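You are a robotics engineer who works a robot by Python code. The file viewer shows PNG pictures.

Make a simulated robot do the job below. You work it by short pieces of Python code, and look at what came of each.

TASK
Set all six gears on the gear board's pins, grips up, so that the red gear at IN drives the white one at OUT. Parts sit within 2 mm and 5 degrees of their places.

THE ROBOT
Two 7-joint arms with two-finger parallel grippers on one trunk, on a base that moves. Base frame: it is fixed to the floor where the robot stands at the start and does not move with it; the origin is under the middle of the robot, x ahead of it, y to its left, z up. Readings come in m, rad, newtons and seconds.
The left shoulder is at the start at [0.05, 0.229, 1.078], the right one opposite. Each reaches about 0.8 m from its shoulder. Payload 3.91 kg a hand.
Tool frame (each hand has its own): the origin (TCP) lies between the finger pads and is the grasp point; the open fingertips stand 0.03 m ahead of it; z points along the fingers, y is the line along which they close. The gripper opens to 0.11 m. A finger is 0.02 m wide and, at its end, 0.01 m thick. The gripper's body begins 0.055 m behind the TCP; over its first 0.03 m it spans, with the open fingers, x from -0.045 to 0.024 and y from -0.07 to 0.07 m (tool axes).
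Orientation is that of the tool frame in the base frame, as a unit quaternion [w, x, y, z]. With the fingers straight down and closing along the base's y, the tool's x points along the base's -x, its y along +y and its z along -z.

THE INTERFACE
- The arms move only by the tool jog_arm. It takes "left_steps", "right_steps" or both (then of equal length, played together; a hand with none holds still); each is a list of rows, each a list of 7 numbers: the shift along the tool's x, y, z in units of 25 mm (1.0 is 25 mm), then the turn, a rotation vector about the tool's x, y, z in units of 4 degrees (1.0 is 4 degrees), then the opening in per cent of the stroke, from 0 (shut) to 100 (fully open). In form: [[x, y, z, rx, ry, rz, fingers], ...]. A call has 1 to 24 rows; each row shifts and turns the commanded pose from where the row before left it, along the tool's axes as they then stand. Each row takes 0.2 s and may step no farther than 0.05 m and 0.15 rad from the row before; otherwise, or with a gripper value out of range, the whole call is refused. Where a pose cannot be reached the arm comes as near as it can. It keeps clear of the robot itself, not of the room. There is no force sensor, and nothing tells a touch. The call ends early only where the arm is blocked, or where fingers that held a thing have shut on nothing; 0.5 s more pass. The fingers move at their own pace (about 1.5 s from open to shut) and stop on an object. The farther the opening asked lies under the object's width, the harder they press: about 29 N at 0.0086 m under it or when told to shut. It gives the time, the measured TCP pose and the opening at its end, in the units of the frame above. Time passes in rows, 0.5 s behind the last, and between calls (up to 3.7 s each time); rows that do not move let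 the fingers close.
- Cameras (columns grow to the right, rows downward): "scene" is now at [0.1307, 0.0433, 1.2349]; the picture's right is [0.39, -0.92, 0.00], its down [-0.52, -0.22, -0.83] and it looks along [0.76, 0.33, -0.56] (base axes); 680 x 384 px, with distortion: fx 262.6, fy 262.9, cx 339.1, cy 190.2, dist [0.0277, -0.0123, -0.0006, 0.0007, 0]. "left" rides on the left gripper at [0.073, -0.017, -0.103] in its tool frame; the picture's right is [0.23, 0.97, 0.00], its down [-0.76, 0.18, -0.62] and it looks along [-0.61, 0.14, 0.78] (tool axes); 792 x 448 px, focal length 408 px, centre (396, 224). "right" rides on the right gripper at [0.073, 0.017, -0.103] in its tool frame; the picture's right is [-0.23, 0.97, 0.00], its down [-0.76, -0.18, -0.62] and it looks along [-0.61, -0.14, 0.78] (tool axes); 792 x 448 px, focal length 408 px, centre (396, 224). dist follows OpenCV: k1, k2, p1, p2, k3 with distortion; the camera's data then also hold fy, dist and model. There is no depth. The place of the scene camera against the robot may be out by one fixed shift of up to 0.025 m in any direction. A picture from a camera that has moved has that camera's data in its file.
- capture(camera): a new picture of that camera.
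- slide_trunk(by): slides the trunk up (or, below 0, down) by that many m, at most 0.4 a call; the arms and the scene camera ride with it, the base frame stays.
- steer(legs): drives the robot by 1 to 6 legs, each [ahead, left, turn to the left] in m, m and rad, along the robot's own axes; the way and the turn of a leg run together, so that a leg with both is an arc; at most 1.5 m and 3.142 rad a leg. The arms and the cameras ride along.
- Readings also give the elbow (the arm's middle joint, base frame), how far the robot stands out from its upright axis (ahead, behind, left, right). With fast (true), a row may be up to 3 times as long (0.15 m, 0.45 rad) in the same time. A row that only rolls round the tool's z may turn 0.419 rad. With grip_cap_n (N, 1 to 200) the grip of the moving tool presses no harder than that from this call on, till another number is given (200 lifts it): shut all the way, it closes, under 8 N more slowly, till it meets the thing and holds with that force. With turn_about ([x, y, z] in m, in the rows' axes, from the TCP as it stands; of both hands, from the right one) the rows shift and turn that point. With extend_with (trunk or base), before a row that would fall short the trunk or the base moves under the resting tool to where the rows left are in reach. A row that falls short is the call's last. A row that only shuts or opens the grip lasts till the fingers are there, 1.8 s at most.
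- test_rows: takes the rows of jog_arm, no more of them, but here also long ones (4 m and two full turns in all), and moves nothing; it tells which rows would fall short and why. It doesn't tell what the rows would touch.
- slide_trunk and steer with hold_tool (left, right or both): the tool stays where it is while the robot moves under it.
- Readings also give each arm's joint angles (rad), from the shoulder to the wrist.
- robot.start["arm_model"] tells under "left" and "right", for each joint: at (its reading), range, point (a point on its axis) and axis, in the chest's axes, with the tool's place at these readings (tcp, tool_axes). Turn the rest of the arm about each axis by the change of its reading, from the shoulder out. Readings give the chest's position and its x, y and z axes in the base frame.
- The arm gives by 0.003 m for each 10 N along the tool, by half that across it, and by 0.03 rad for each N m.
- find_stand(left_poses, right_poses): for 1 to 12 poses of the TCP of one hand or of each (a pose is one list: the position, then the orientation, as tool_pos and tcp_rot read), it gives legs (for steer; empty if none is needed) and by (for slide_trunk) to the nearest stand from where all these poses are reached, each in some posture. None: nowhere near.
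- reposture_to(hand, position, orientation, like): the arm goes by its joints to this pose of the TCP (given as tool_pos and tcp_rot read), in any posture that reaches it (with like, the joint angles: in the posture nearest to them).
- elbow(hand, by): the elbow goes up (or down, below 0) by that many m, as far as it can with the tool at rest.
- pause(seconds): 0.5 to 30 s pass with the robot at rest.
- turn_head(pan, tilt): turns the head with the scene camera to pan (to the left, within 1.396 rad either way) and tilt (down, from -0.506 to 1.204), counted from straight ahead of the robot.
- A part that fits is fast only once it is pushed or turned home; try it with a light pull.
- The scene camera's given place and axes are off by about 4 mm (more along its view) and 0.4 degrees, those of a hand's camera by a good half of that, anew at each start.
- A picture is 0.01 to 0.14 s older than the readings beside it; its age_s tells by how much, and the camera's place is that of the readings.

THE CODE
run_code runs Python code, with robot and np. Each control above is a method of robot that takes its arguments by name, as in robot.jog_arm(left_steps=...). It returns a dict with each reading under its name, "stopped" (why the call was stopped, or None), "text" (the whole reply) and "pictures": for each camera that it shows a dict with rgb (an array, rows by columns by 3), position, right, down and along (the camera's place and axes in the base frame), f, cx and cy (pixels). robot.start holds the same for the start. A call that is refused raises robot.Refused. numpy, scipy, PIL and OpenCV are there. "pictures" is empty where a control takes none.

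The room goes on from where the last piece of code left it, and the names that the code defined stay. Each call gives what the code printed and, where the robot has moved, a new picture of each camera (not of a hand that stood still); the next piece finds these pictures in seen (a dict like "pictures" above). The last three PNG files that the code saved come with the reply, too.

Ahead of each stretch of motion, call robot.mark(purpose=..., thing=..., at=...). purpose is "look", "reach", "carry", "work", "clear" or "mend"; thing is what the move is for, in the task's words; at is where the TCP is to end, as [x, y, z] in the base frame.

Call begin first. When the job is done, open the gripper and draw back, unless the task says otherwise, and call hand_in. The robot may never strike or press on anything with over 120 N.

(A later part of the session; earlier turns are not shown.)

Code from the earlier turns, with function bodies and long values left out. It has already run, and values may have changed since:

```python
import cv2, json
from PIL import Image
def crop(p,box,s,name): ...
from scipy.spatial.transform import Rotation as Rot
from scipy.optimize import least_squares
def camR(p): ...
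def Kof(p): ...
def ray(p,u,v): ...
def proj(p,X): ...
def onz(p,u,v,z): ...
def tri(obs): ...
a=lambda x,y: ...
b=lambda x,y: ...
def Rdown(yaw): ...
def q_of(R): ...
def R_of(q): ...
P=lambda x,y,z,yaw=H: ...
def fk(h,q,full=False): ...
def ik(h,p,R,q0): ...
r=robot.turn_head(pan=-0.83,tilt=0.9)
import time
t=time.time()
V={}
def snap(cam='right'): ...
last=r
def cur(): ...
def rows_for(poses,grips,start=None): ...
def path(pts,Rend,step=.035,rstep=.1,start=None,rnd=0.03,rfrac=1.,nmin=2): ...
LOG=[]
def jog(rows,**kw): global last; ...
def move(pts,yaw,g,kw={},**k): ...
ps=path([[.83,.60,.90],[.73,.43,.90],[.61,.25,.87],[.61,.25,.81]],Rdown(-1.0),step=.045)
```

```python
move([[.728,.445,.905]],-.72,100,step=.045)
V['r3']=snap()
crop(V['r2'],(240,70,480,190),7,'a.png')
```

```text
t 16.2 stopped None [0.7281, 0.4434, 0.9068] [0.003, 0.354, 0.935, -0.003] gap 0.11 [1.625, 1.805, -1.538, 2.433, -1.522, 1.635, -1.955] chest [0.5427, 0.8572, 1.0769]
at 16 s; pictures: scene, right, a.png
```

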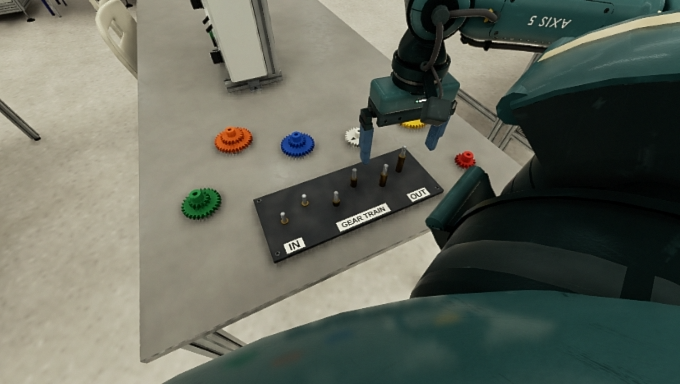

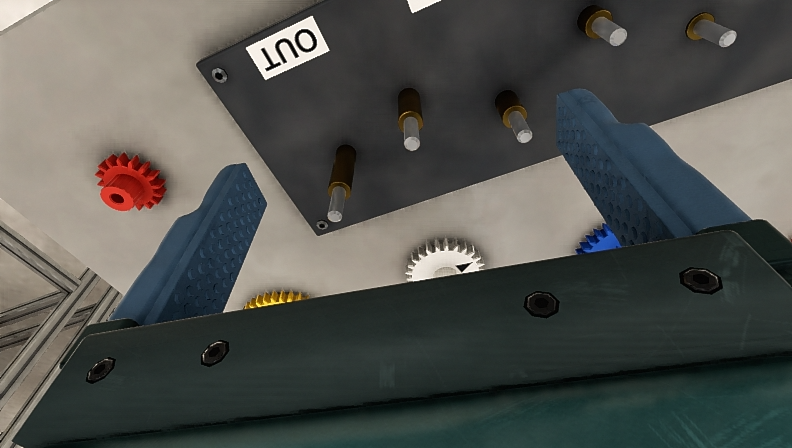

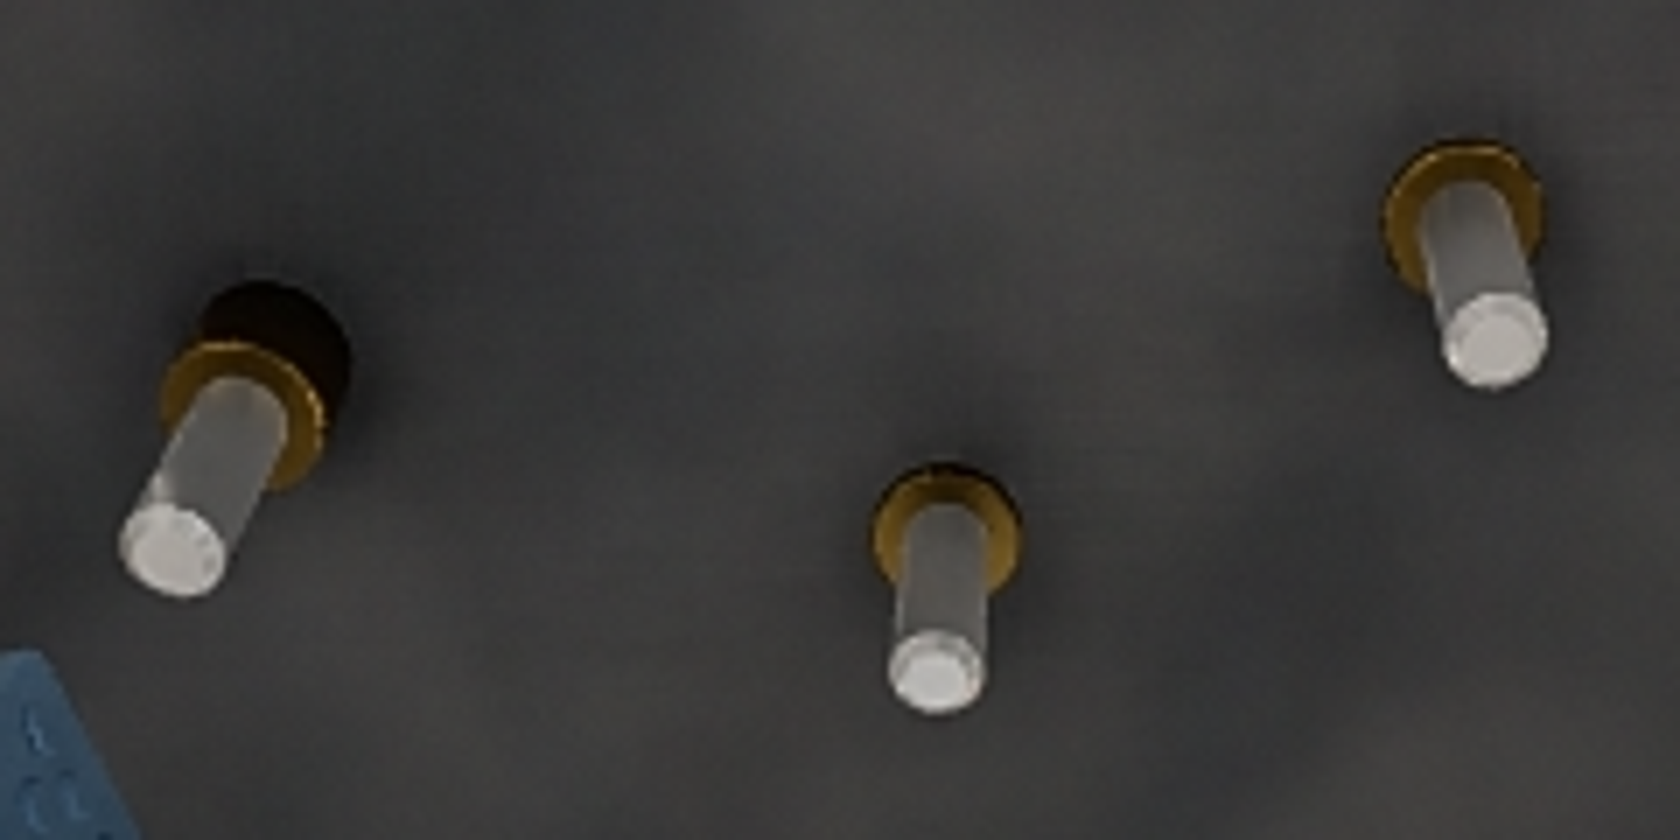

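```python
f4=lambda x,y:(x/4-.5,y/4-.5)
f7=lambda x,y:(240+x/7-.5,70+y/7-.5)
f6=lambda x,y:(170+x/6-.5,90+y/6-.5)
O0={'t0':{'r1':f4(978,178),'r2':f7(1495,341),'s1':f6(677,742)},
't1':{'r1':f4(789,235),'r2':f7(937,673),'r3':(728,38),'s1':f6(804,634)},
't2':{'r1':f4(519,98),'r2':f7(173,551),'r3':(618,36),'s1':f6(996,615)},
't3':{'r1':f4(294,195),'r3':(524,135),'s1':f6(1107,478)},
't4':{'r2':(66,202),'r3':(412,143),'s1':f6(1297,452)},
't5':{'r3':(334,216),'s1':f6(1407,343)},
'sA':{'r1':f4(1126,409),'r2':(502.5,185),'s1':f6(533,663)},
'sB':{'r2':(54,248.5),'r3':(322,225)},
'red':{'r3':(117,198),'s1':(467,153.5)},
'yellow':{'r2':(20,364.5),'s1':f6(1465,98)},
'green':{'r1':f4(1459,644),'s1':f6(149,623)},
'orange':{'r1':f4(1141,998),'s1':f6(357,238)},
'blue':{'r1':f4(713,764),'s1':f6(758,264)},
'white':{'r1':f4(209,573),'s1':f6(1135,245)}}
X0={}
for n,o in O0.items():
    X0[n],e=tri([(V[k],*uv) for k,uv in o.items()])
    hh=[(V[k],*uv) for k,uv in o.items() if k[0]=='r']
    print(n,X0[n],e,tri(hh) if len(hh)>1 else '')
print([np.linalg.norm((X0[f't{i}']-X0[f't{i+1}'])[:2]).round(4) for i in range(5)])
```

```text
t0 [0.8602 0.6106 0.7915] [0.0041, 0.003, 0.0068] (array([0.8615, 0.6138, 0.7907]), [0.001, 0.001])
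t1 [0.8528 0.5566 0.7905] [0.0036, 0.004, 0.0014, 0.0079] (array([0.8549, 0.5585, 0.7868]), [0.001, 0.0014, 0.0006])
t2 [0.8006 0.5234 0.8008] [0.0032, 0.0048, 0.0018, 0.0089] (array([0.8025, 0.5253, 0.7975]), [0.0011, 0.0017, 0.0006])
t3 [0.7941 0.4636 0.8157] [0.0057, 0.0026, 0.0077] (array([0.797 , 0.4647, 0.8092]), [0.0002, 0.0002])
t4 [0.746  0.427  0.8217] [0.0061, 0.0045, 0.0101] (array([0.7489, 0.4294, 0.8167]), [0.0003, 0.0003])
t5 [0.7181 0.4147 0.8838] [0.0018, 0.0018] 
sA [0.9323 0.6034 0.77  ] [0.0039, 0.0024, 0.0061] (array([0.9344, 0.6051, 0.7651]), [0.0003, 0.0003])
sB [0.7539 0.308  0.7598] [0.0007, 0.0007] (array([0.7539, 0.308 , 0.7598]), [0.0007, 0.0007])
red [0.6194 0.2628 0.7875] [0.0075, 0.0075] 
yellow [0.7984 0.1065 0.7592] [0.0032, 0.0032] 
green [1.0295 0.6671 0.7953] [0.004, 0.004] 
orange [1.1149 0.4991 0.7991] [0.0058, 0.0058] 
blue [0.9787 0.419  0.7911] [0.0067, 0.0067] 
white [0.867  0.3111 0.7763] [0.0068, 0.0068] 
[np.float64(0.0545), np.float64(0.0619), np.float64(0.0601), np.float64(0.0605), np.float64(0.0305)]
at 16 s; pictures: none, as the robot has not moved
```

```python
pr=onz(V['r3'],117,198,.781);print(pr)
move([[.66,.33,.90],[pr[0],pr[1],.86]],-1.0,50,step=.045)
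V['r4']=snap()
```

```text
[0.6223 0.2657 0.781 ]
t 18.1 stopped None [0.6247, 0.2671, 0.8578] [0.0, 0.479, 0.878, 0.001] gap 0.0546 [1.662, 2.19, -1.712, 1.998, -1.646, 1.529, -2.496] chest [0.5432, 0.8564, 1.0787]
at 18 s; pictures: scene, right
```

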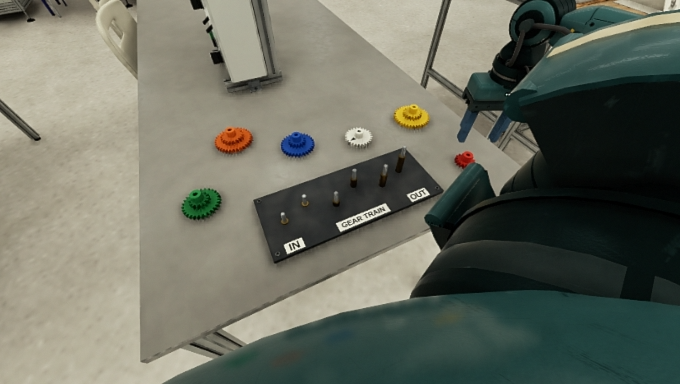

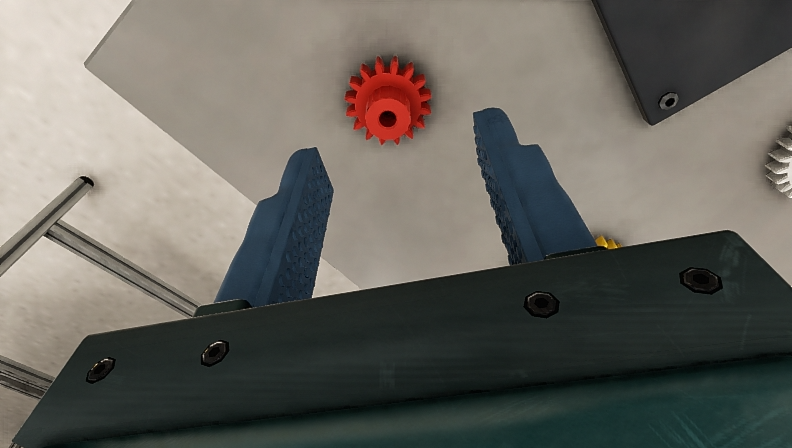

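```python
crop(V['r4'],(280,40,530,220),6,'a.png')
crop(V['r3'],(80,0,560,250),3,'b.png')
for k in ['r1','r2','r3','r4']:
    p=V[k];R=R_of(p['q']);print(k,R.T@(p['position']-p['tcp']),(R.T@camR(p)).T.ravel(), camR(p).T@(p['tcp']-p['position']))
```

```text
r1 [ 0.0752  0.0186 -0.1017] [-0.2277  0.9737 -0.0004 -0.7619 -0.1785 -0.6226 -0.6063 -0.1415  0.7825] [-0.001  -0.0027  0.1278]
r2 [ 0.0737  0.0167 -0.1018] [-0.2248  0.9744 -0.0032 -0.7608 -0.1776 -0.6242 -0.6088 -0.1379  0.7813] [-0.     -0.0045  0.1267]
r3 [ 0.0748  0.0175 -0.1015] [-0.2262  0.9741 -0.002  -0.7614 -0.1781 -0.6233 -0.6075 -0.1395  0.782 ] [-0.0003 -0.0032  0.1273]
r4 [ 0.0746  0.0162 -0.1019] [-0.2261  0.9741  0.0004 -0.761  -0.1764 -0.6243 -0.608  -0.1415  0.7812] [ 0.0011 -0.004   0.1272]
at 18 s; pictures: a.png, b.png
```

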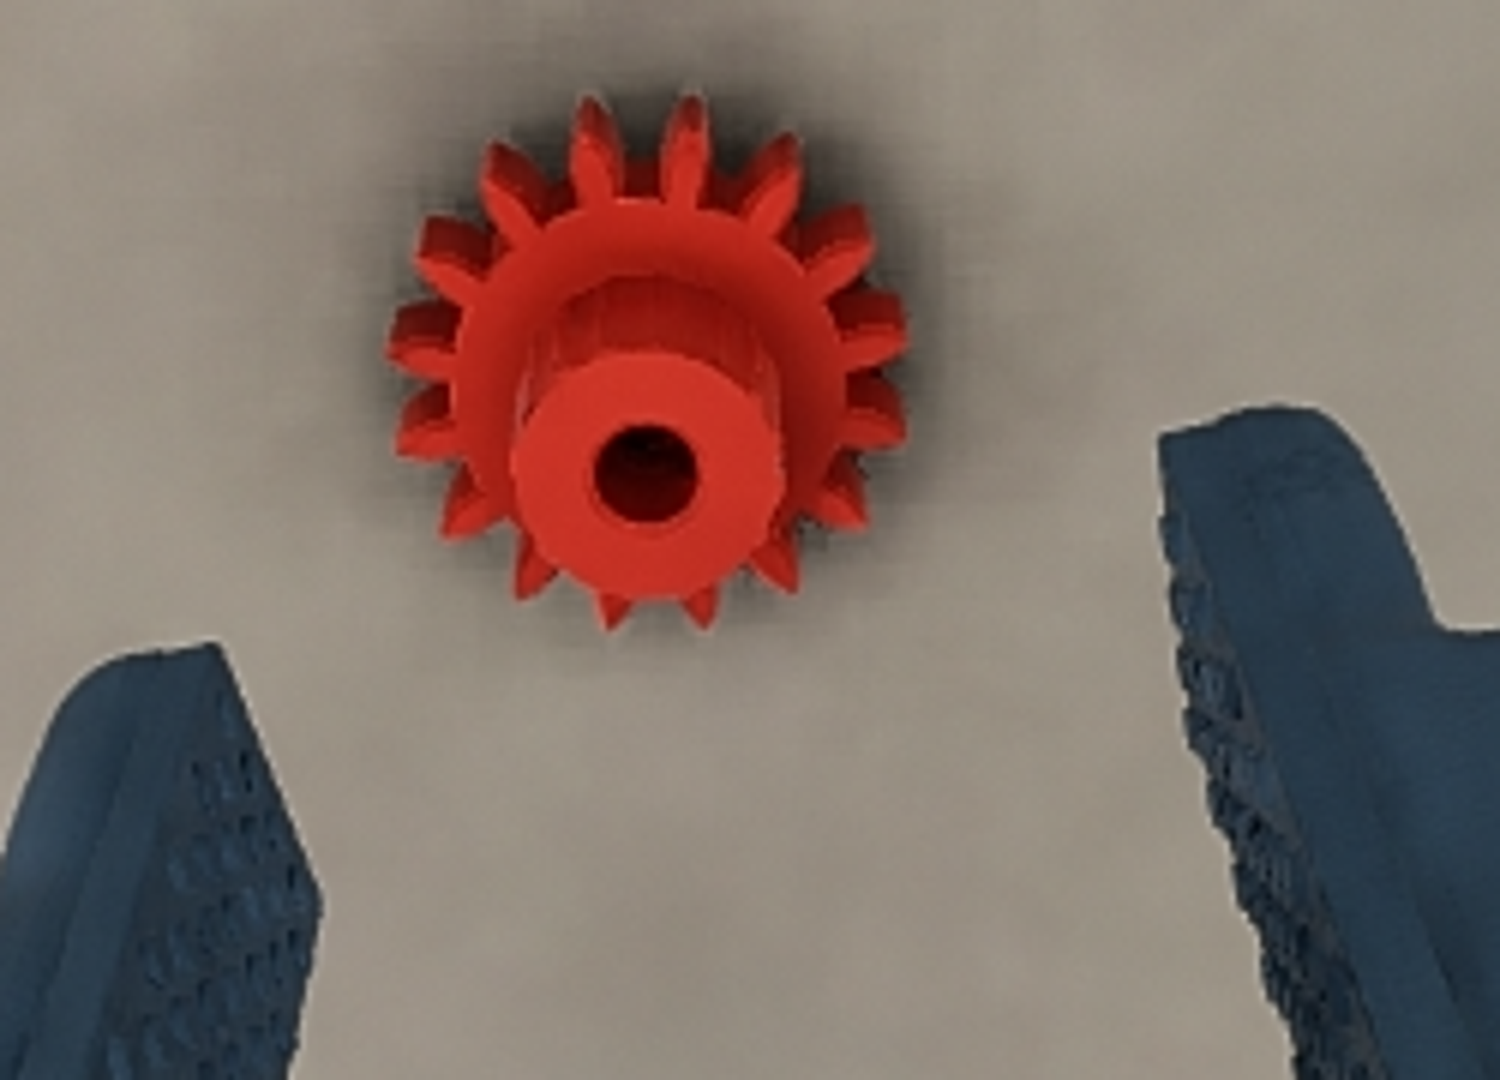

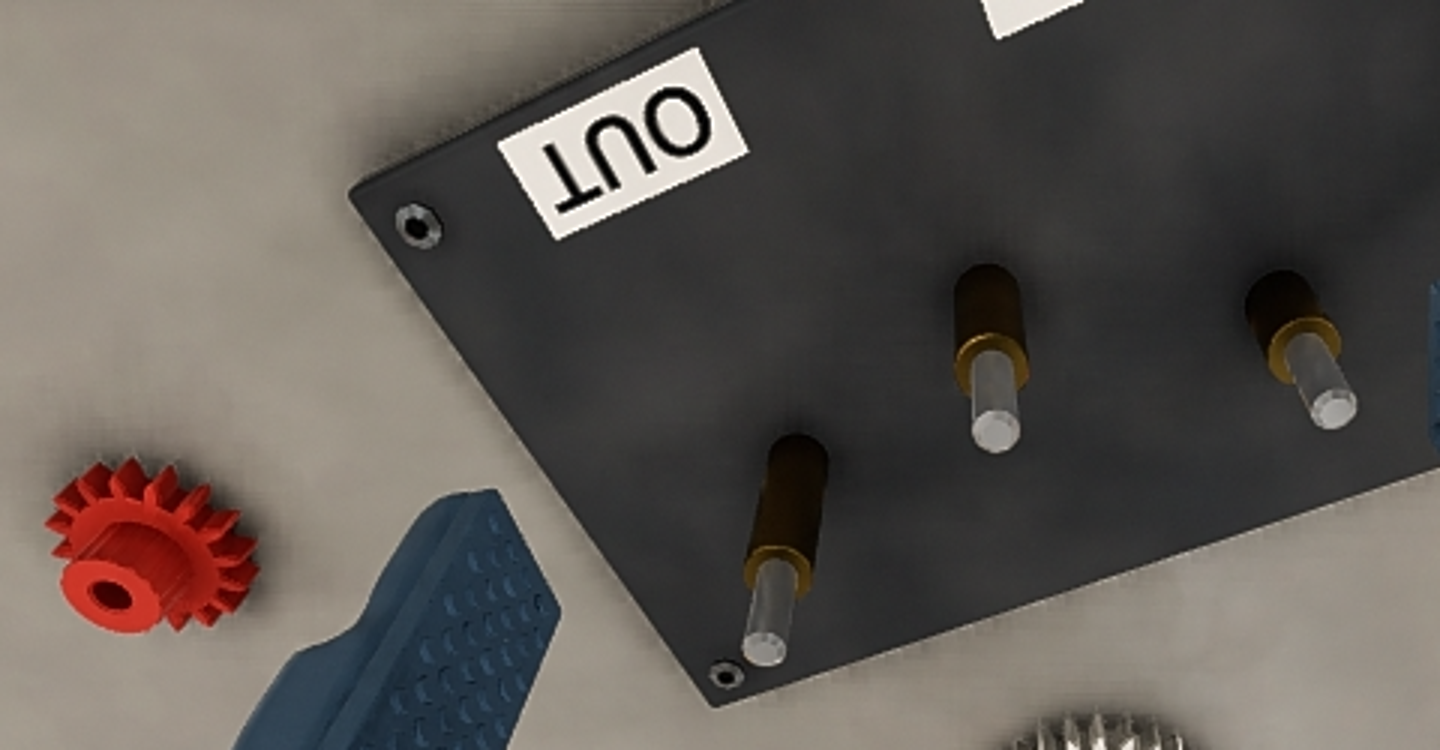

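```python
from scipy import ndimage as ndi
def samp(img,uv):
    uv=np.asarray(uv);sh=uv.shape[:-1];c=uv.reshape(-1,2)
    if img.ndim==2: return ndi.map_coordinates(img,[c[:,1],c[:,0]],order=1,mode='nearest').reshape(sh)
    return np.stack([samp(img[...,k],uv) for k in range(3)],-1)
def gray(p): return p['rgb']@np.array([.3,.55,.15])
def circ(p,X,r,sign=-1,win=(.0016,.0009,.0007),arc=None,img=None,fixr=False):
    g=ndi.gaussian_filter(gray(p) if img is None else img,.6);X=np.array(X,float)
    a0=np.arctan2(*(X-p['position'])[1::-1])
    th=a0+(np.linspace(0,2*np.pi,64,endpoint=False) if arc is None else np.radians(np.concatenate([np.linspace(x,y,40) for x,y in arc])))
    d=np.c_[np.cos(th),np.sin(th),0*th]
    for w in win:
        s=np.linspace(-w,w,41);Q=X+d[:,None]*(r+s)[None,:,None]
        I=samp(g,proj(p,Q.reshape(-1,3)).reshape(len(th),41,2))
        px=np.linalg.norm(X-p['position'])/p['f']
        G=sign*ndi.gaussian_filter1d(I,.45*px/(s[1]-s[0]),axis=1,order=1,mode='nearest');k=G.argmax(1);wt=np.sqrt(np.clip(G.max(1),1e-6,None));wt/=wt.mean()
        E=Q[np.arange(len(th)),k]
        f=least_squares(lambda v:np.r_[wt*(np.linalg.norm(E[:,:2]-v[:2],axis=1)-v[2])*1e3,(v[2]-r)*(1e7 if fixr else 0)],[X[0],X[1],r],loss='soft_l1',f_scale=.1,x_scale=1e-3)
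        X[:2]=f.x[:2];r=f.x[2]
    return X,r,proj(p,X)[0],proj(p,E),np.std(f.fun)
def tile(items,name,half=16,s=8,cols=6):
    ims=[]
    for lab,p,uv,pts in items:
        M=np.array([[s,0,half*s-uv[0]*s],[0,s,half*s-uv[1]*s]],float)
        im=cv2.warpAffine(p['rgb'].astype(np.uint8),M,(2*half*s,2*half*s),flags=cv2.INTER_CUBIC)
        for q in np.atleast_2d(pts): cv2.circle(im,tuple(np.round(M@[q[0],q[1],1]).astype(int).tolist()),1,(0,255,0),-1)
        cv2.circle(im,(half*s,half*s),2,(255,0,255),-1);cv2.putText(im,lab,(3,16),0,.55,(0,255,255),1);ims.append(im)
    while len(ims)%cols: ims.append(ims[0]*0)
    Image.fromarray(np.vstack([np.hstack(ims[i:i+cols]) for i in range(0,len(ims),cols)])).save(name)
O0['sC']={'r3':(219,75)};O0['sB']['r4']=(668,101);O0['red']['r4']=(387,118.5)
Z0=dict(t0=.787,t1=.787,t2=.798,t3=.808,t4=.819,t5=.83,sA=.763,sB=.763,sC=.763,red=.781,yellow=.79,green=.79,orange=.79,blue=.79,white=.781)
OB={};it=[]
def add(n,k,uv,z=None,show=it,**kw):
    p=V[k];X=onz(p,*uv,z or Z0[n])
    if n[0]=='t': o=circ(p,X,.004,-1,**kw)
    elif n[0]=='s': o=circ(p,X,.0018,1,win=(.001,.0008,.0007),**kw)
    else: o=circ(p,X,.0044,1,img=p['rgb'].max(2),**kw)
    OB.setdefault(n,{})[k]=o[2];show.append((n+' '+k,p,o[2],o[3]));print(n,k,o[0],round(o[1]*1e3,2),o[2].round(2),round(o[4],3))
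for n,o in O0.items():
    for k,uv in o.items():
        if k[0]=='r': add(n,k,uv)
tile(it,'a.png')
```

```text
t0 r1 [0.8616 0.6127 0.787 ] 4.12 [243.93  44.51] 0.078
t0 r2 [0.8637 0.6124 0.787 ] 3.99 [453.17 118.07] 0.098
t1 r1 [0.8541 0.5583 0.787 ] 4.06 [196.62  58.55] 0.058
t1 r2 [0.8562 0.5587 0.787 ] 3.98 [373.31 165.41] 0.084
t1 r3 [0.854  0.5578 0.787 ] 3.98 [727.23  38.46] 0.054
t2 r1 [0.8015 0.5252 0.798 ] 4.1 [129.28  24.15] 0.072
t2 r2 [0.804  0.5259 0.798 ] 3.99 [264.27 148.17] 0.073
t2 r3 [0.8017 0.525  0.798 ] 3.99 [617.75  36.75] 0.076
t3 r1 [0.7972 0.4635 0.808 ] 4.04 [73.09 48.39] 0.049
t3 r3 [0.798  0.4644 0.808 ] 3.99 [524.23 135.79] 0.092
t4 r2 [0.7497 0.4304 0.819 ] 4.1 [ 65.49 203.84] 0.163
t4 r3 [0.7477 0.4303 0.819 ] 4.04 [411.59 143.25] 0.093
t5 r3 [0.7359 0.3744 0.83  ] 4.03 [334.3  215.96] 0.09
sA r1 [0.9351 0.6042 0.763 ] 1.92 [280.9  102.08] 0.038
sA r2 [0.9369 0.6041 0.763 ] 2.09 [502.65 186.07] 0.049
sB r2 [0.7545 0.3111 0.763 ] 2.04 [ 53.32 248.79] 0.052
sB r3 [0.7523 0.3107 0.763 ] 2.09 [321.6  225.42] 0.064
sB r4 [0.753 0.31  0.763] 2.15 [669.46 101.66] 0.054
red r3 [0.6222 0.2656 0.781 ] 4.03 [116.94 198.06] 0.067
red r4 [0.6212 0.2619 0.781 ] 4.0 [387.24 118.63] 0.049
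yellow r2 [0.7921 0.1807 0.79  ] 3.91 [ 18.8  364.15] 0.058
green r1 [1.0313 0.6694 0.79  ] 4.23 [364.07 160.59] 0.029
orange r1 [1.1197 0.4994 0.79  ] 4.09 [284.74 249.35] 0.025
blue r1 [0.9782 0.427  0.79  ] 4.19 [177.99 190.68] 0.035
white r1 [0.8669 0.3256 0.781 ] 3.99 [ 51.89 143.18] 0.054
sC r3 [0.6462 0.3766 0.763 ] 2.16 [218.38  75.69] 0.056
at 18 s; pictures: a.png
```

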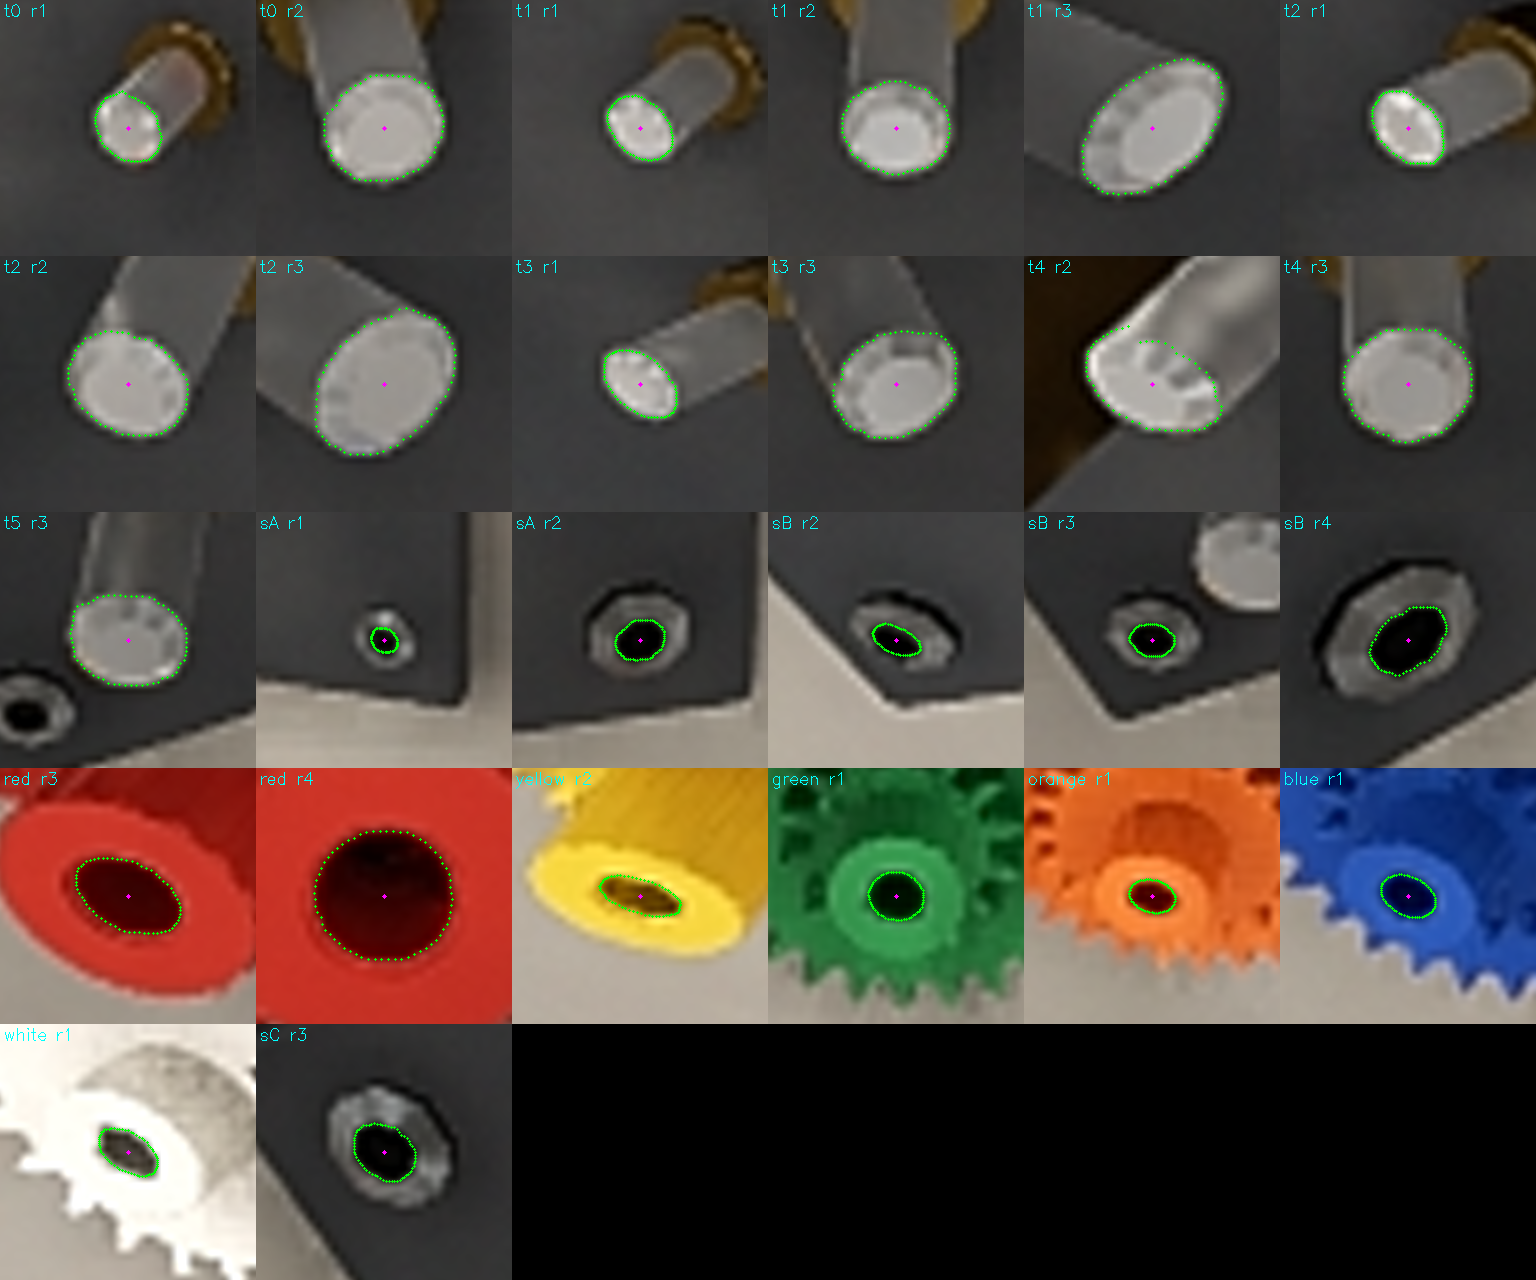

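```python
U=np.array([np.cos(-.558),np.sin(-.558),0]);Vv=np.array([-U[1],U[0],0])
def corner(p,uv,d1,d2,z,L=.012,sign=1,win=.0016):
    # corner of a patch that lies toward d1 and d2; sign=1: bright patch
    g=ndi.gaussian_filter((gray(p)/255)**2.2,.6);X=onz(p,*uv,z)
    for w in (win,.0012):
        ls=[];EE=[]
        for da,db in((d1,d2),(d2,d1)):
            t=np.linspace(.0025,L,16);s=np.linspace(-w,w,61);Q=X+t[:,None,None]*da+s[None,:,None]*db
            uvq=proj(p,Q.reshape(-1,3)).reshape(16,61,2);ok=(uvq.min(1)>1).all(1)&(uvq.max(1)<[790,446]).all(1)
            px=np.linalg.norm(X-p['position'])/p['f']
            G=sign*ndi.gaussian_filter1d(samp(g,uvq),.45*px/(s[1]-s[0]),axis=1,order=1,mode='nearest');E=Q[np.arange(16),G.argmax(1)][ok]
            EE.append(E);ls.append(np.median((E-X)@db)*db)
        X=X+ls[0]+ls[1]
    return X,proj(p,X)[0],proj(p,np.vstack(EE))
CD={'Lin0':(-U,-Vv),'Lin1':(-U,Vv),'Lin2':(U,-Vv),'Lin3':(U,Vv)}
for nm in('Lgt','Lou','Kbd'): CD.update({nm+k[-1]:v for k,v in list(CD.items())[:4]})
def addc(n,k,uv,show,p=None):
    p=p or V[k];o=corner(p,uv,*CD[n],.762,sign=1 if n[0]=='L' else -1);OB.setdefault(n,{})[k]=o[1];show.append((n+' '+k,p,o[1],o[2]));print(n,k,o[0])
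it=[]
for n,k,uv in [('Lin0','r2',(472,14)),('Lin1','r2',(410,25)),('Lgt0','r2',(286,48)),('Lgt1','r2',(107,80)),('Lgt2','r2',(274,9)),('Lgt3','r2',(87,45)),('Lou0','r2',(27,94)),
 ('Lgt1','r3',(412,12.5)),('Lou0','r3',(329,50)),('Lou1','r3',(265,79.5)),('Lou2','r3',(312,15)),('Lou3','r3',(245.5,47)),
 ('Kbd0','r1',(291,110)),('Kbd0','r2',(517,194)),('Kbd1','r2',(54,257)),('Kbd1','r3',(317.5,235.5)),('Kbd1','r4',(651,125))]: addc(n,k,uv,it)
def addring(i,k,X,show,p=None):
    p=p or V[k];o=circ(p,X,.007,-1,arc=[(55,305)],img=p['rgb'][...,0]-p['rgb'][...,2],win=(.002,.0012,.0008))
    OB.setdefault(f'c{i}',{})[k]=o[2];show.append((f'c{i} '+k,p,o[2],o[3]));print(i,k,o[0],o[1])
for i in range(6):
    for k,uv in OB[f't{i}'].items(): addring(i,k,onz(V[k],*uv,Z0[f't{i}'])-[0,0,.0235],it)
tile(it,'a.png',half=22,s=6)
```

```text
Lin0 r2 [0.8342 0.6508 0.762 ]
Lin1 r2 [0.8163 0.622  0.762 ]
Lgt0 r2 [0.7798 0.5635 0.762 ]
Lgt1 r2 [0.7221 0.4708 0.762 ]
Lgt2 r2 [0.7629 0.574  0.762 ]
Lgt3 r2 [0.7051 0.4813 0.762 ]
Lou0 r2 [0.6952 0.4277 0.762 ]
Lgt1 r3 [0.7198 0.4702 0.762 ]
Lou0 r3 [0.6929 0.4272 0.762 ]
Lou1 r3 [0.6697 0.39   0.762 ]
Lou2 r3 [0.6759 0.4378 0.762 ]
Lou3 r3 [0.6526 0.4006 0.762 ]
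Kbd0 r1 [0.9498 0.6096 0.762 ]
Kbd0 r2 [0.9498 0.6081 0.762 ]
Kbd1 r2 [0.7578 0.2998 0.762 ]
Kbd1 r3 [0.755  0.2982 0.762 ]
Kbd1 r4 [0.7535 0.2946 0.762 ]
0 r1 [0.8616 0.613  0.7635] 0.00712712183999692
0 r2 [0.8632 0.6126 0.7635] 0.006846373527004502
1 r1 [0.854  0.559  0.7635] 0.006998979083520546
1 r2 [0.856  0.5587 0.7635] 0.006797184042787833
1 r3 [0.8534 0.5577 0.7635] 0.006822477034499812
2 r1 [0.8013 0.5259 0.7745] 0.007035344773070214
2 r2 [0.8038 0.5262 0.7745] 0.006917254599421214
2 r3 [0.8013 0.525  0.7745] 0.006974296417025026
3 r1 [0.797  0.4644 0.7845] 0.007083214883990153
3 r3 [0.7976 0.4646 0.7845] 0.006992013995095021
4 r2 [0.7497 0.4312 0.7955] 0.0069804495314976294
4 r3 [0.7472 0.4306 0.7955] 0.0069402700552865315
5 r3 [0.7355 0.375  0.8065] 0.006862793691952087
at 18 s; pictures: a.png
```

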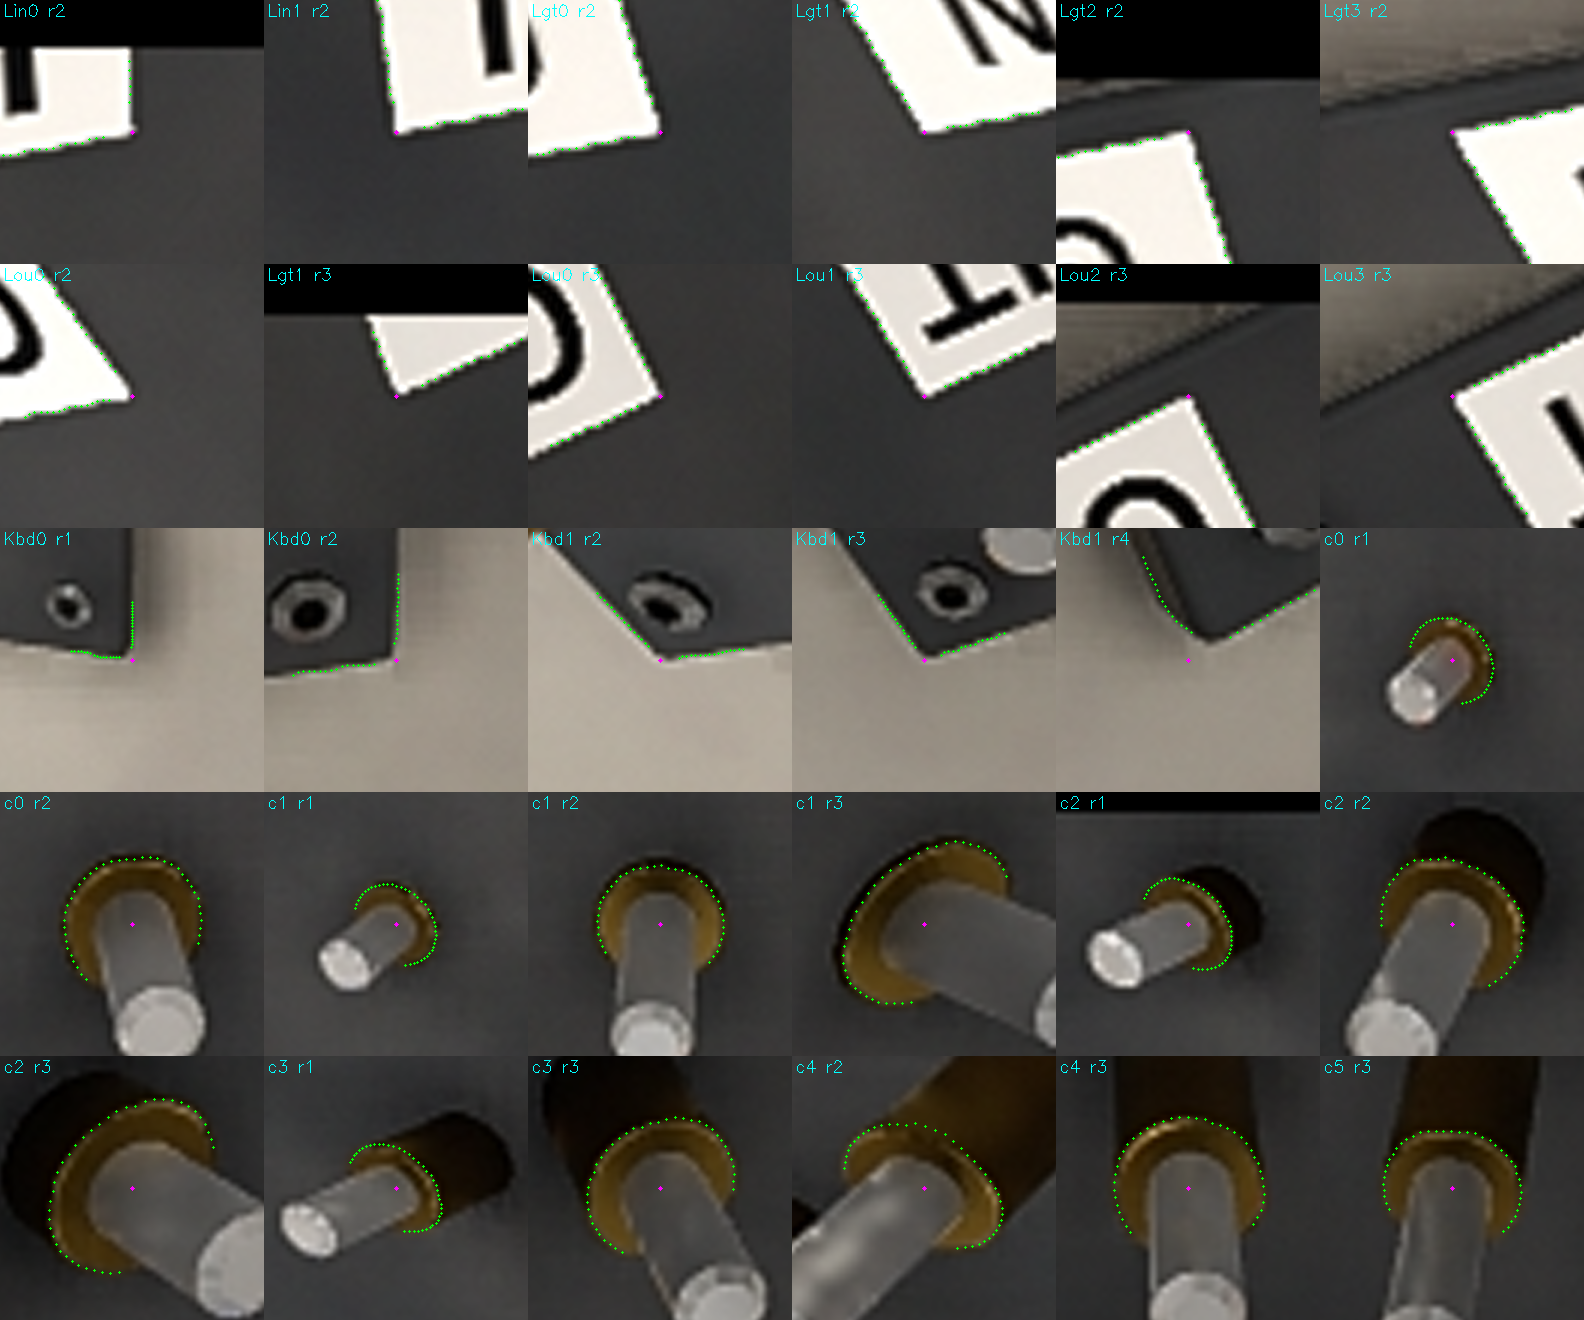

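```python
for n in ['Kbd0','Kbd1']: OB.pop(n,None)
Mt=np.array([.073,.017,-.103]);MR=camR(dict(right=[-.2272,.9738,0],down=[-.762,-.1778,-.6226],along=[-.6063,-.1415,.7825]))
def toolof(p):
    R=camR(p)@MR.T;return p['position']-R@Mt,R
def withpose(p,pos,R):
    q=dict(p);q.update(position=pos,right=R[:,0],down=R[:,1],along=R[:,2]);return q
RV=lambda v:Rot.from_rotvec(v).as_matrix()
PT={}
def BA(st=.0006,sr=.002,verbose=True):
    global VC,PT,MC
    ks=[k for k in V if any(k in o for o in OB.values())];ns=[n for n in OB if OB[n]]
    def z0(n): return Z0.get(n) or (.762 if n[0]=='L' else Z0['t'+n[1]]-.0235)
    P0=np.array([PT[n] if n in PT else np.mean([onz(V[k],*uv,z0(n)) for k,uv in OB[n].items()],0) for n in ns]);ix={n:i for i,n in enumerate(ns)}
    ob={k:([ix[n] for n in ns if k in OB[n]],np.array([OB[n][k] for n in ns if k in OB[n]]),np.array([.3 if n[0]=='c' else .18 for n in ns if k in OB[n]])) for k in ks}
    Rk={k:camR(V[k]) for k in ks}
    def un(x):
        m=x[:6];d=x[6:6+6*len(ks)].reshape(-1,6);Pp=P0+x[6+6*len(ks):].reshape(-1,3)
        Rs=Rot.from_rotvec(m[3:]+d[:,3:]).as_matrix()
        return m,d,Pp,{k:(V[k]['position']+Rk[k]@MR.T@m[:3]+d[i,:3],Rk[k]@Rs[i]) for i,k in enumerate(ks)}
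    def f(x,det=False):
        m,d,Pp,C=un(x);r=[];D={}
        for k in ks:
            i,uv,s=ob[k];c=(Pp[i]-C[k][0])@C[k][1];e=c[:,:2]/c[:,2:]*408.2+[395.5,223.5]-uv;r.append((e/s[:,None]).ravel());D[k]=e
        if det: return D
        r=np.concatenate(r);r=[np.sign(r)*np.sqrt(8*(np.sqrt(1+r*r/4)-1))]
        r+=[m[:3]/.0018,m[3:]/.003,d[:,:3].ravel()/st,d[:,3:].ravel()/sr,[(Pp[ix[n],2]-z0(n))/.02 for n in ns]]
        g=lambda n:Pp[ix[n]]
        h=np.array([g(f't{i}')-g(f'c{i}') for i in range(6)]);r+=[h[:,:2].ravel()/2e-5,(h[:,2]-h[:,2].mean())/5e-5]
        z=np.array([g(f't{i}')[2] for i in range(6)]);r+=[[(z[1]-z[0])/3e-5],np.diff(z[1:],2)/3e-5]
        for c in 'Ls':
            z=np.array([g(n)[2] for n in ns if n[0]==c]);r.append((z-z.mean())/3e-5)
        for grp in (['red','white'],['yellow','green','orange','blue']):
            z=np.array([g(n)[2] for n in grp]);r.append((z-z.mean())/1e-4)
        return np.concatenate(r)
    s=least_squares(f,np.zeros(6+6*len(ks)+3*len(ns)),x_scale=1e-3)
    m,d,Pp,C=un(s.x);sd=np.sqrt(np.diag(np.linalg.inv(s.jac.T@s.jac)))
    PT={n:Pp[ix[n]] for n in ns};VC={k:dict(withpose(V[k],*C[k]),cx=395.5,cy=223.5) for k in ks};MC=m
    print('cost',round(2*s.cost,1),'dof',len(s.fun)-len(s.x)-len(ns),'mount',m*1e3,'sd',sd[:6]*1e3);D=f(s.x,True)
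    for i,k in enumerate(ks):
        if verbose or i>=len(ks)-3:
            print(k,len(D[k]),'rms',np.sqrt((D[k]**2).mean()).round(2),'dev',(d[i]*1e3).round(2),'tcp-cam',((V[k]['tcp']-toolof(V[k])[0])*1e3).round(2),[(ns[j],e.round(1)) for j,e in zip(ob[k][0],D[k]) if abs(e).max()>.6])
    if verbose:
        for n in ns: print(n,PT[n])
BA()
print([np.linalg.norm((PT[f't{i}']-PT[f't{i+1}'])[:2]).round(5) for i in range(5)])
BA(.00005,.0001)
print([np.linalg.norm((PT[f't{i}']-PT[f't{i+1}'])[:2]).round(5) for i in range(5)])
```

```text
cost 12.9 dof 50 mount [-0.6706  0.043  -0.3282 -3.1902  0.9739  1.1758] sd [1.6557 1.4881 1.6361 1.9904 1.9152 2.0059]
r1 13 rms 0.07 dev [ 0.32 -0.11 -0.26 -1.37  0.9  -0.31] tcp-cam [ 1.92 -1.97  1.3 ] []
r2 18 rms 0.06 dev [-0.74  0.43  0.35  0.26 -0.03  0.17] tcp-cam [ 0.3  -0.34  1.02] []
r3 18 rms 0.07 dev [ 0.64 -0.15 -0.03 -0.11  0.35  0.24] tcp-cam [ 0.73 -1.61  1.41] []
r4 2 rms 0.01 dev [-0.22 -0.16 -0.01 -0.21 -0.79  0.42] tcp-cam [ 1.37 -0.71  0.94] []
t0 [0.8658 0.612  0.7854]
t1 [0.8582 0.5574 0.7854]
t2 [0.8053 0.5243 0.7965]
t3 [0.801  0.4632 0.8075]
t4 [0.7502 0.4289 0.8186]
t5 [0.7383 0.3726 0.8297]
sA [0.9396 0.6036 0.7621]
sB [0.7553 0.3081 0.7621]
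red [0.6228 0.2577 0.7751]
yellow [0.7931 0.1777 0.79  ]
green [1.036  0.6693 0.79  ]
orange [1.1252 0.4985 0.79  ]
blue [0.9828 0.4263 0.79  ]
white [0.8718 0.3189 0.7751]
sC [0.6483 0.3748 0.7621]
Lin0 [0.8359 0.6508 0.7603]
Lin1 [0.8178 0.6217 0.7603]
Lgt0 [0.7809 0.5625 0.7603]
Lgt1 [0.7225 0.4689 0.7603]
Lgt2 [0.7638 0.5732 0.7603]
Lgt3 [0.7054 0.4797 0.7603]
Lou0 [0.6954 0.4255 0.7603]
Lou1 [0.6719 0.3879 0.7603]
Lou2 [0.6782 0.4362 0.7603]
Lou3 [0.6547 0.3987 0.7603]
c0 [0.8658 0.612  0.761 ]
c1 [0.8582 0.5574 0.761 ]
c2 [0.8053 0.5243 0.7721]
c3 [0.801  0.4632 0.7831]
c4 [0.7502 0.4289 0.7942]
c5 [0.7383 0.3726 0.8053]
[np.float64(0.05507), np.float64(0.06248), np.float64(0.06128), np.float64(0.06126), np.float64(0.05748)]
cost 115.5 dof 50 mount [ -0.2031   0.705    0.9651 -15.312   -2.7029   6.4622] sd [0.8788 1.2731 1.6157 1.0054 1.4443 1.3023]
r1 13 rms 0.15 dev [ 0.02 -0.01  0.01 -0.04  0.   -0.04] tcp-cam [ 1.92 -1.97  1.3 ] []
r2 18 rms 0.17 dev [-0.1   0.04 -0.02  0.09 -0.07  0.03] tcp-cam [ 0.3  -0.34  1.02] [('c1', array([-0.1, -0.7]))]
r3 18 rms 0.24 dev [ 0.13 -0.03  0.03 -0.09  0.11  0.02] tcp-cam [ 0.73 -1.61  1.41] [('red', array([0.2, 1. ]))]
r4 2 rms 0.16 dev [-0.05  0.   -0.02  0.02 -0.04 -0.01] tcp-cam [ 1.37 -0.71  0.94] []
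t0 [0.8685 0.6098 0.7841]
t1 [0.8605 0.5551 0.7841]
t2 [0.807  0.5224 0.7953]
t3 [0.8023 0.4611 0.8065]
t4 [0.751  0.4271 0.8178]
t5 [0.7387 0.3706 0.829 ]
sA [0.9421 0.6011 0.7626]
sB [0.7558 0.3061 0.7626]
red [0.6232 0.2578 0.7777]
yellow [0.7928 0.1711 0.79  ]
green [1.0397 0.6661 0.79  ]
orange [1.1292 0.4929 0.79  ]
blue [0.9846 0.4221 0.79  ]
white [0.8721 0.3184 0.7777]
sC [0.6489 0.374  0.7626]
Lin0 [0.8389 0.6489 0.7585]
Lin1 [0.8206 0.6198 0.7585]
Lgt0 [0.7831 0.5606 0.7585]
Lgt1 [0.7238 0.467  0.7585]
Lgt2 [0.7661 0.5716 0.7585]
Lgt3 [0.7068 0.478  0.7585]
Lou0 [0.6963 0.4234 0.7585]
Lou1 [0.6724 0.3857 0.7585]
Lou2 [0.679  0.4344 0.7585]
Lou3 [0.6552 0.3968 0.7585]
c0 [0.8685 0.6098 0.7598]
c1 [0.8605 0.5551 0.7598]
c2 [0.807  0.5224 0.771 ]
c3 [0.8023 0.4611 0.7823]
c4 [0.751  0.4271 0.7935]
c5 [0.7387 0.3706 0.8047]
[np.float64(0.0553), np.float64(0.06279), np.float64(0.06142), np.float64(0.06152), np.float64(0.05785)]
at 18 s; pictures: none, as the robot has not moved
```

```python
for n in['yellow','green','orange','blue']:Z0[n]=.787
PT={};BA(verbose=False)
def rect(p,X,half=.052,n=520):
    s=np.linspace(-half,half,n);Q=X+s[::-1,None,None]*np.array([0,1,0])+s[None,:,None]*np.array([1,0,0])
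    uv=proj(p,Q.reshape(-1,3)).reshape(n,n,2).astype(np.float32)
    return cv2.remap(p['rgb'].astype(np.uint8),uv[...,0],uv[...,1],cv2.INTER_CUBIC)
def count(p,X,Ns):
    th=np.linspace(0,2*np.pi,720,endpoint=False);out=[]
    for N in Ns:
        r=N*.00125;I=np.mean([samp(p['rgb'].max(2),proj(p,X+np.c_[np.cos(th),np.sin(th),0*th]*(r+e))) for e in(-.002,-.001,0)],0)
        c=np.mean((I-I.mean())*np.exp(1j*N*th));out.append((round(abs(c),1),N,round(np.degrees(np.angle(c))/N,1)))
    return [tuple(map(float,o)) for o in sorted(out)[::-1][:3]]
ims=[]
for n,k in [('green','r1'),('yellow','r2'),('blue','r1'),('orange','r1'),('white','r1'),('red','r4')]:
    p=VC[k];X=PT[n];comp=n not in('red','white')
    print(n,X,'wheel',count(p,X-[0,0,.027 if comp else .016],range(12,45)),'pinion',count(p,X-[0,0,.016],range(10,25)) if comp else '')
    ims.append(rect(p,X-[0,0,.027 if comp else .016]))
Image.fromarray(np.vstack([np.hstack(ims[:3]),np.hstack(ims[3:])])).save('a.png')
p=VC['r4'];X=PT['red']
o=circ(p,X,.011,-1,img=p['rgb'][...,0]);print('hub',o[0],o[1],o[4])
for dz in(.014,.016,.018):
    o=circ(p,X-[0,0,dz],.011,1,img=p['rgb'][...,0],arc=[(120,240)],fixr=True);print('hub foot',o[0],o[1],o[4])
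    o=circ(p,X-[0,0,dz],.0169,-1,img=p['rgb'][...,0],arc=[(60,300)]);print('root',o[0],o[1],o[4])
```

```text
cost 12.9 dof 50 mount [-0.6706  0.043  -0.3282 -3.1902  0.9739  1.1758] sd [1.6557 1.4881 1.6361 1.9904 1.9152 2.0059]
r2 18 rms 0.06 dev [-0.74  0.43  0.35  0.26 -0.03  0.17] tcp-cam [ 0.3  -0.34  1.02] []
r3 18 rms 0.07 dev [ 0.64 -0.15 -0.03 -0.11  0.35  0.24] tcp-cam [ 0.73 -1.61  1.41] []
r4 2 rms 0.01 dev [-0.22 -0.16 -0.01 -0.21 -0.79  0.42] tcp-cam [ 1.37 -0.71  0.94] []
green [1.0375 0.6684 0.787 ] wheel [(12.4, 28.0, -0.0), (10.6, 27.0, -5.7), (5.1, 13.0, 1.1)] pinion [(8.9, 14.0, 0.3), (5.5, 13.0, -10.2), (2.5, 12.0, 13.1)]
yellow [0.7934 0.171  0.787 ] wheel [(9.5, 36.0, 4.3), (7.3, 34.0, -1.5), (6.6, 35.0, 2.2)] pinion [(12.7, 17.0, -0.7), (11.6, 18.0, 4.2), (5.8, 24.0, -2.9)]
blue [0.9839 0.4237 0.787 ] wheel [(8.8, 30.0, -0.6), (6.5, 32.0, -3.6), (6.0, 31.0, 3.6)] pinion [(7.5, 15.0, 1.4), (3.1, 24.0, 1.6), (3.1, 23.0, 4.5)]
orange [1.1274 0.4965 0.787 ] wheel [(15.3, 34.0, 4.8), (11.1, 33.0, 0.5), (7.8, 12.0, 12.8)] pinion [(14.2, 20.0, 8.0), (10.1, 19.0, 0.5), (2.7, 21.0, -3.6)]
white [0.8718 0.3189 0.7751] wheel [(29.1, 26.0, 3.4), (13.0, 25.0, 0.7), (6.2, 27.0, -2.6)] pinion 
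red [0.6228 0.2577 0.7751] wheel [(23.2, 16.0, 10.0), (7.8, 17.0, -5.3), (5.7, 15.0, 3.9)] pinion 
hub [0.6231 0.2573 0.7751] 0.010733595765544883 0.18237151156118195
hub foot [0.6231 0.258  0.7611] 0.011000000009208881 0.17010990585158653
root [0.6226 0.2582 0.7611] 0.016823034735946464 0.1367670023090628
hub foot [0.6233 0.2573 0.7591] 0.011000000009223307 0.16868911307269083
root [0.6229 0.2574 0.7591] 0.016982099379185784 0.13794942717994202
hub foot [0.6235 0.2566 0.7571] 0.01100000000973664 0.17882863472398694
root [0.6231 0.2566 0.7571] 0.01715554821849552 0.13972346806381858
at 18 s; pictures: a.png
```

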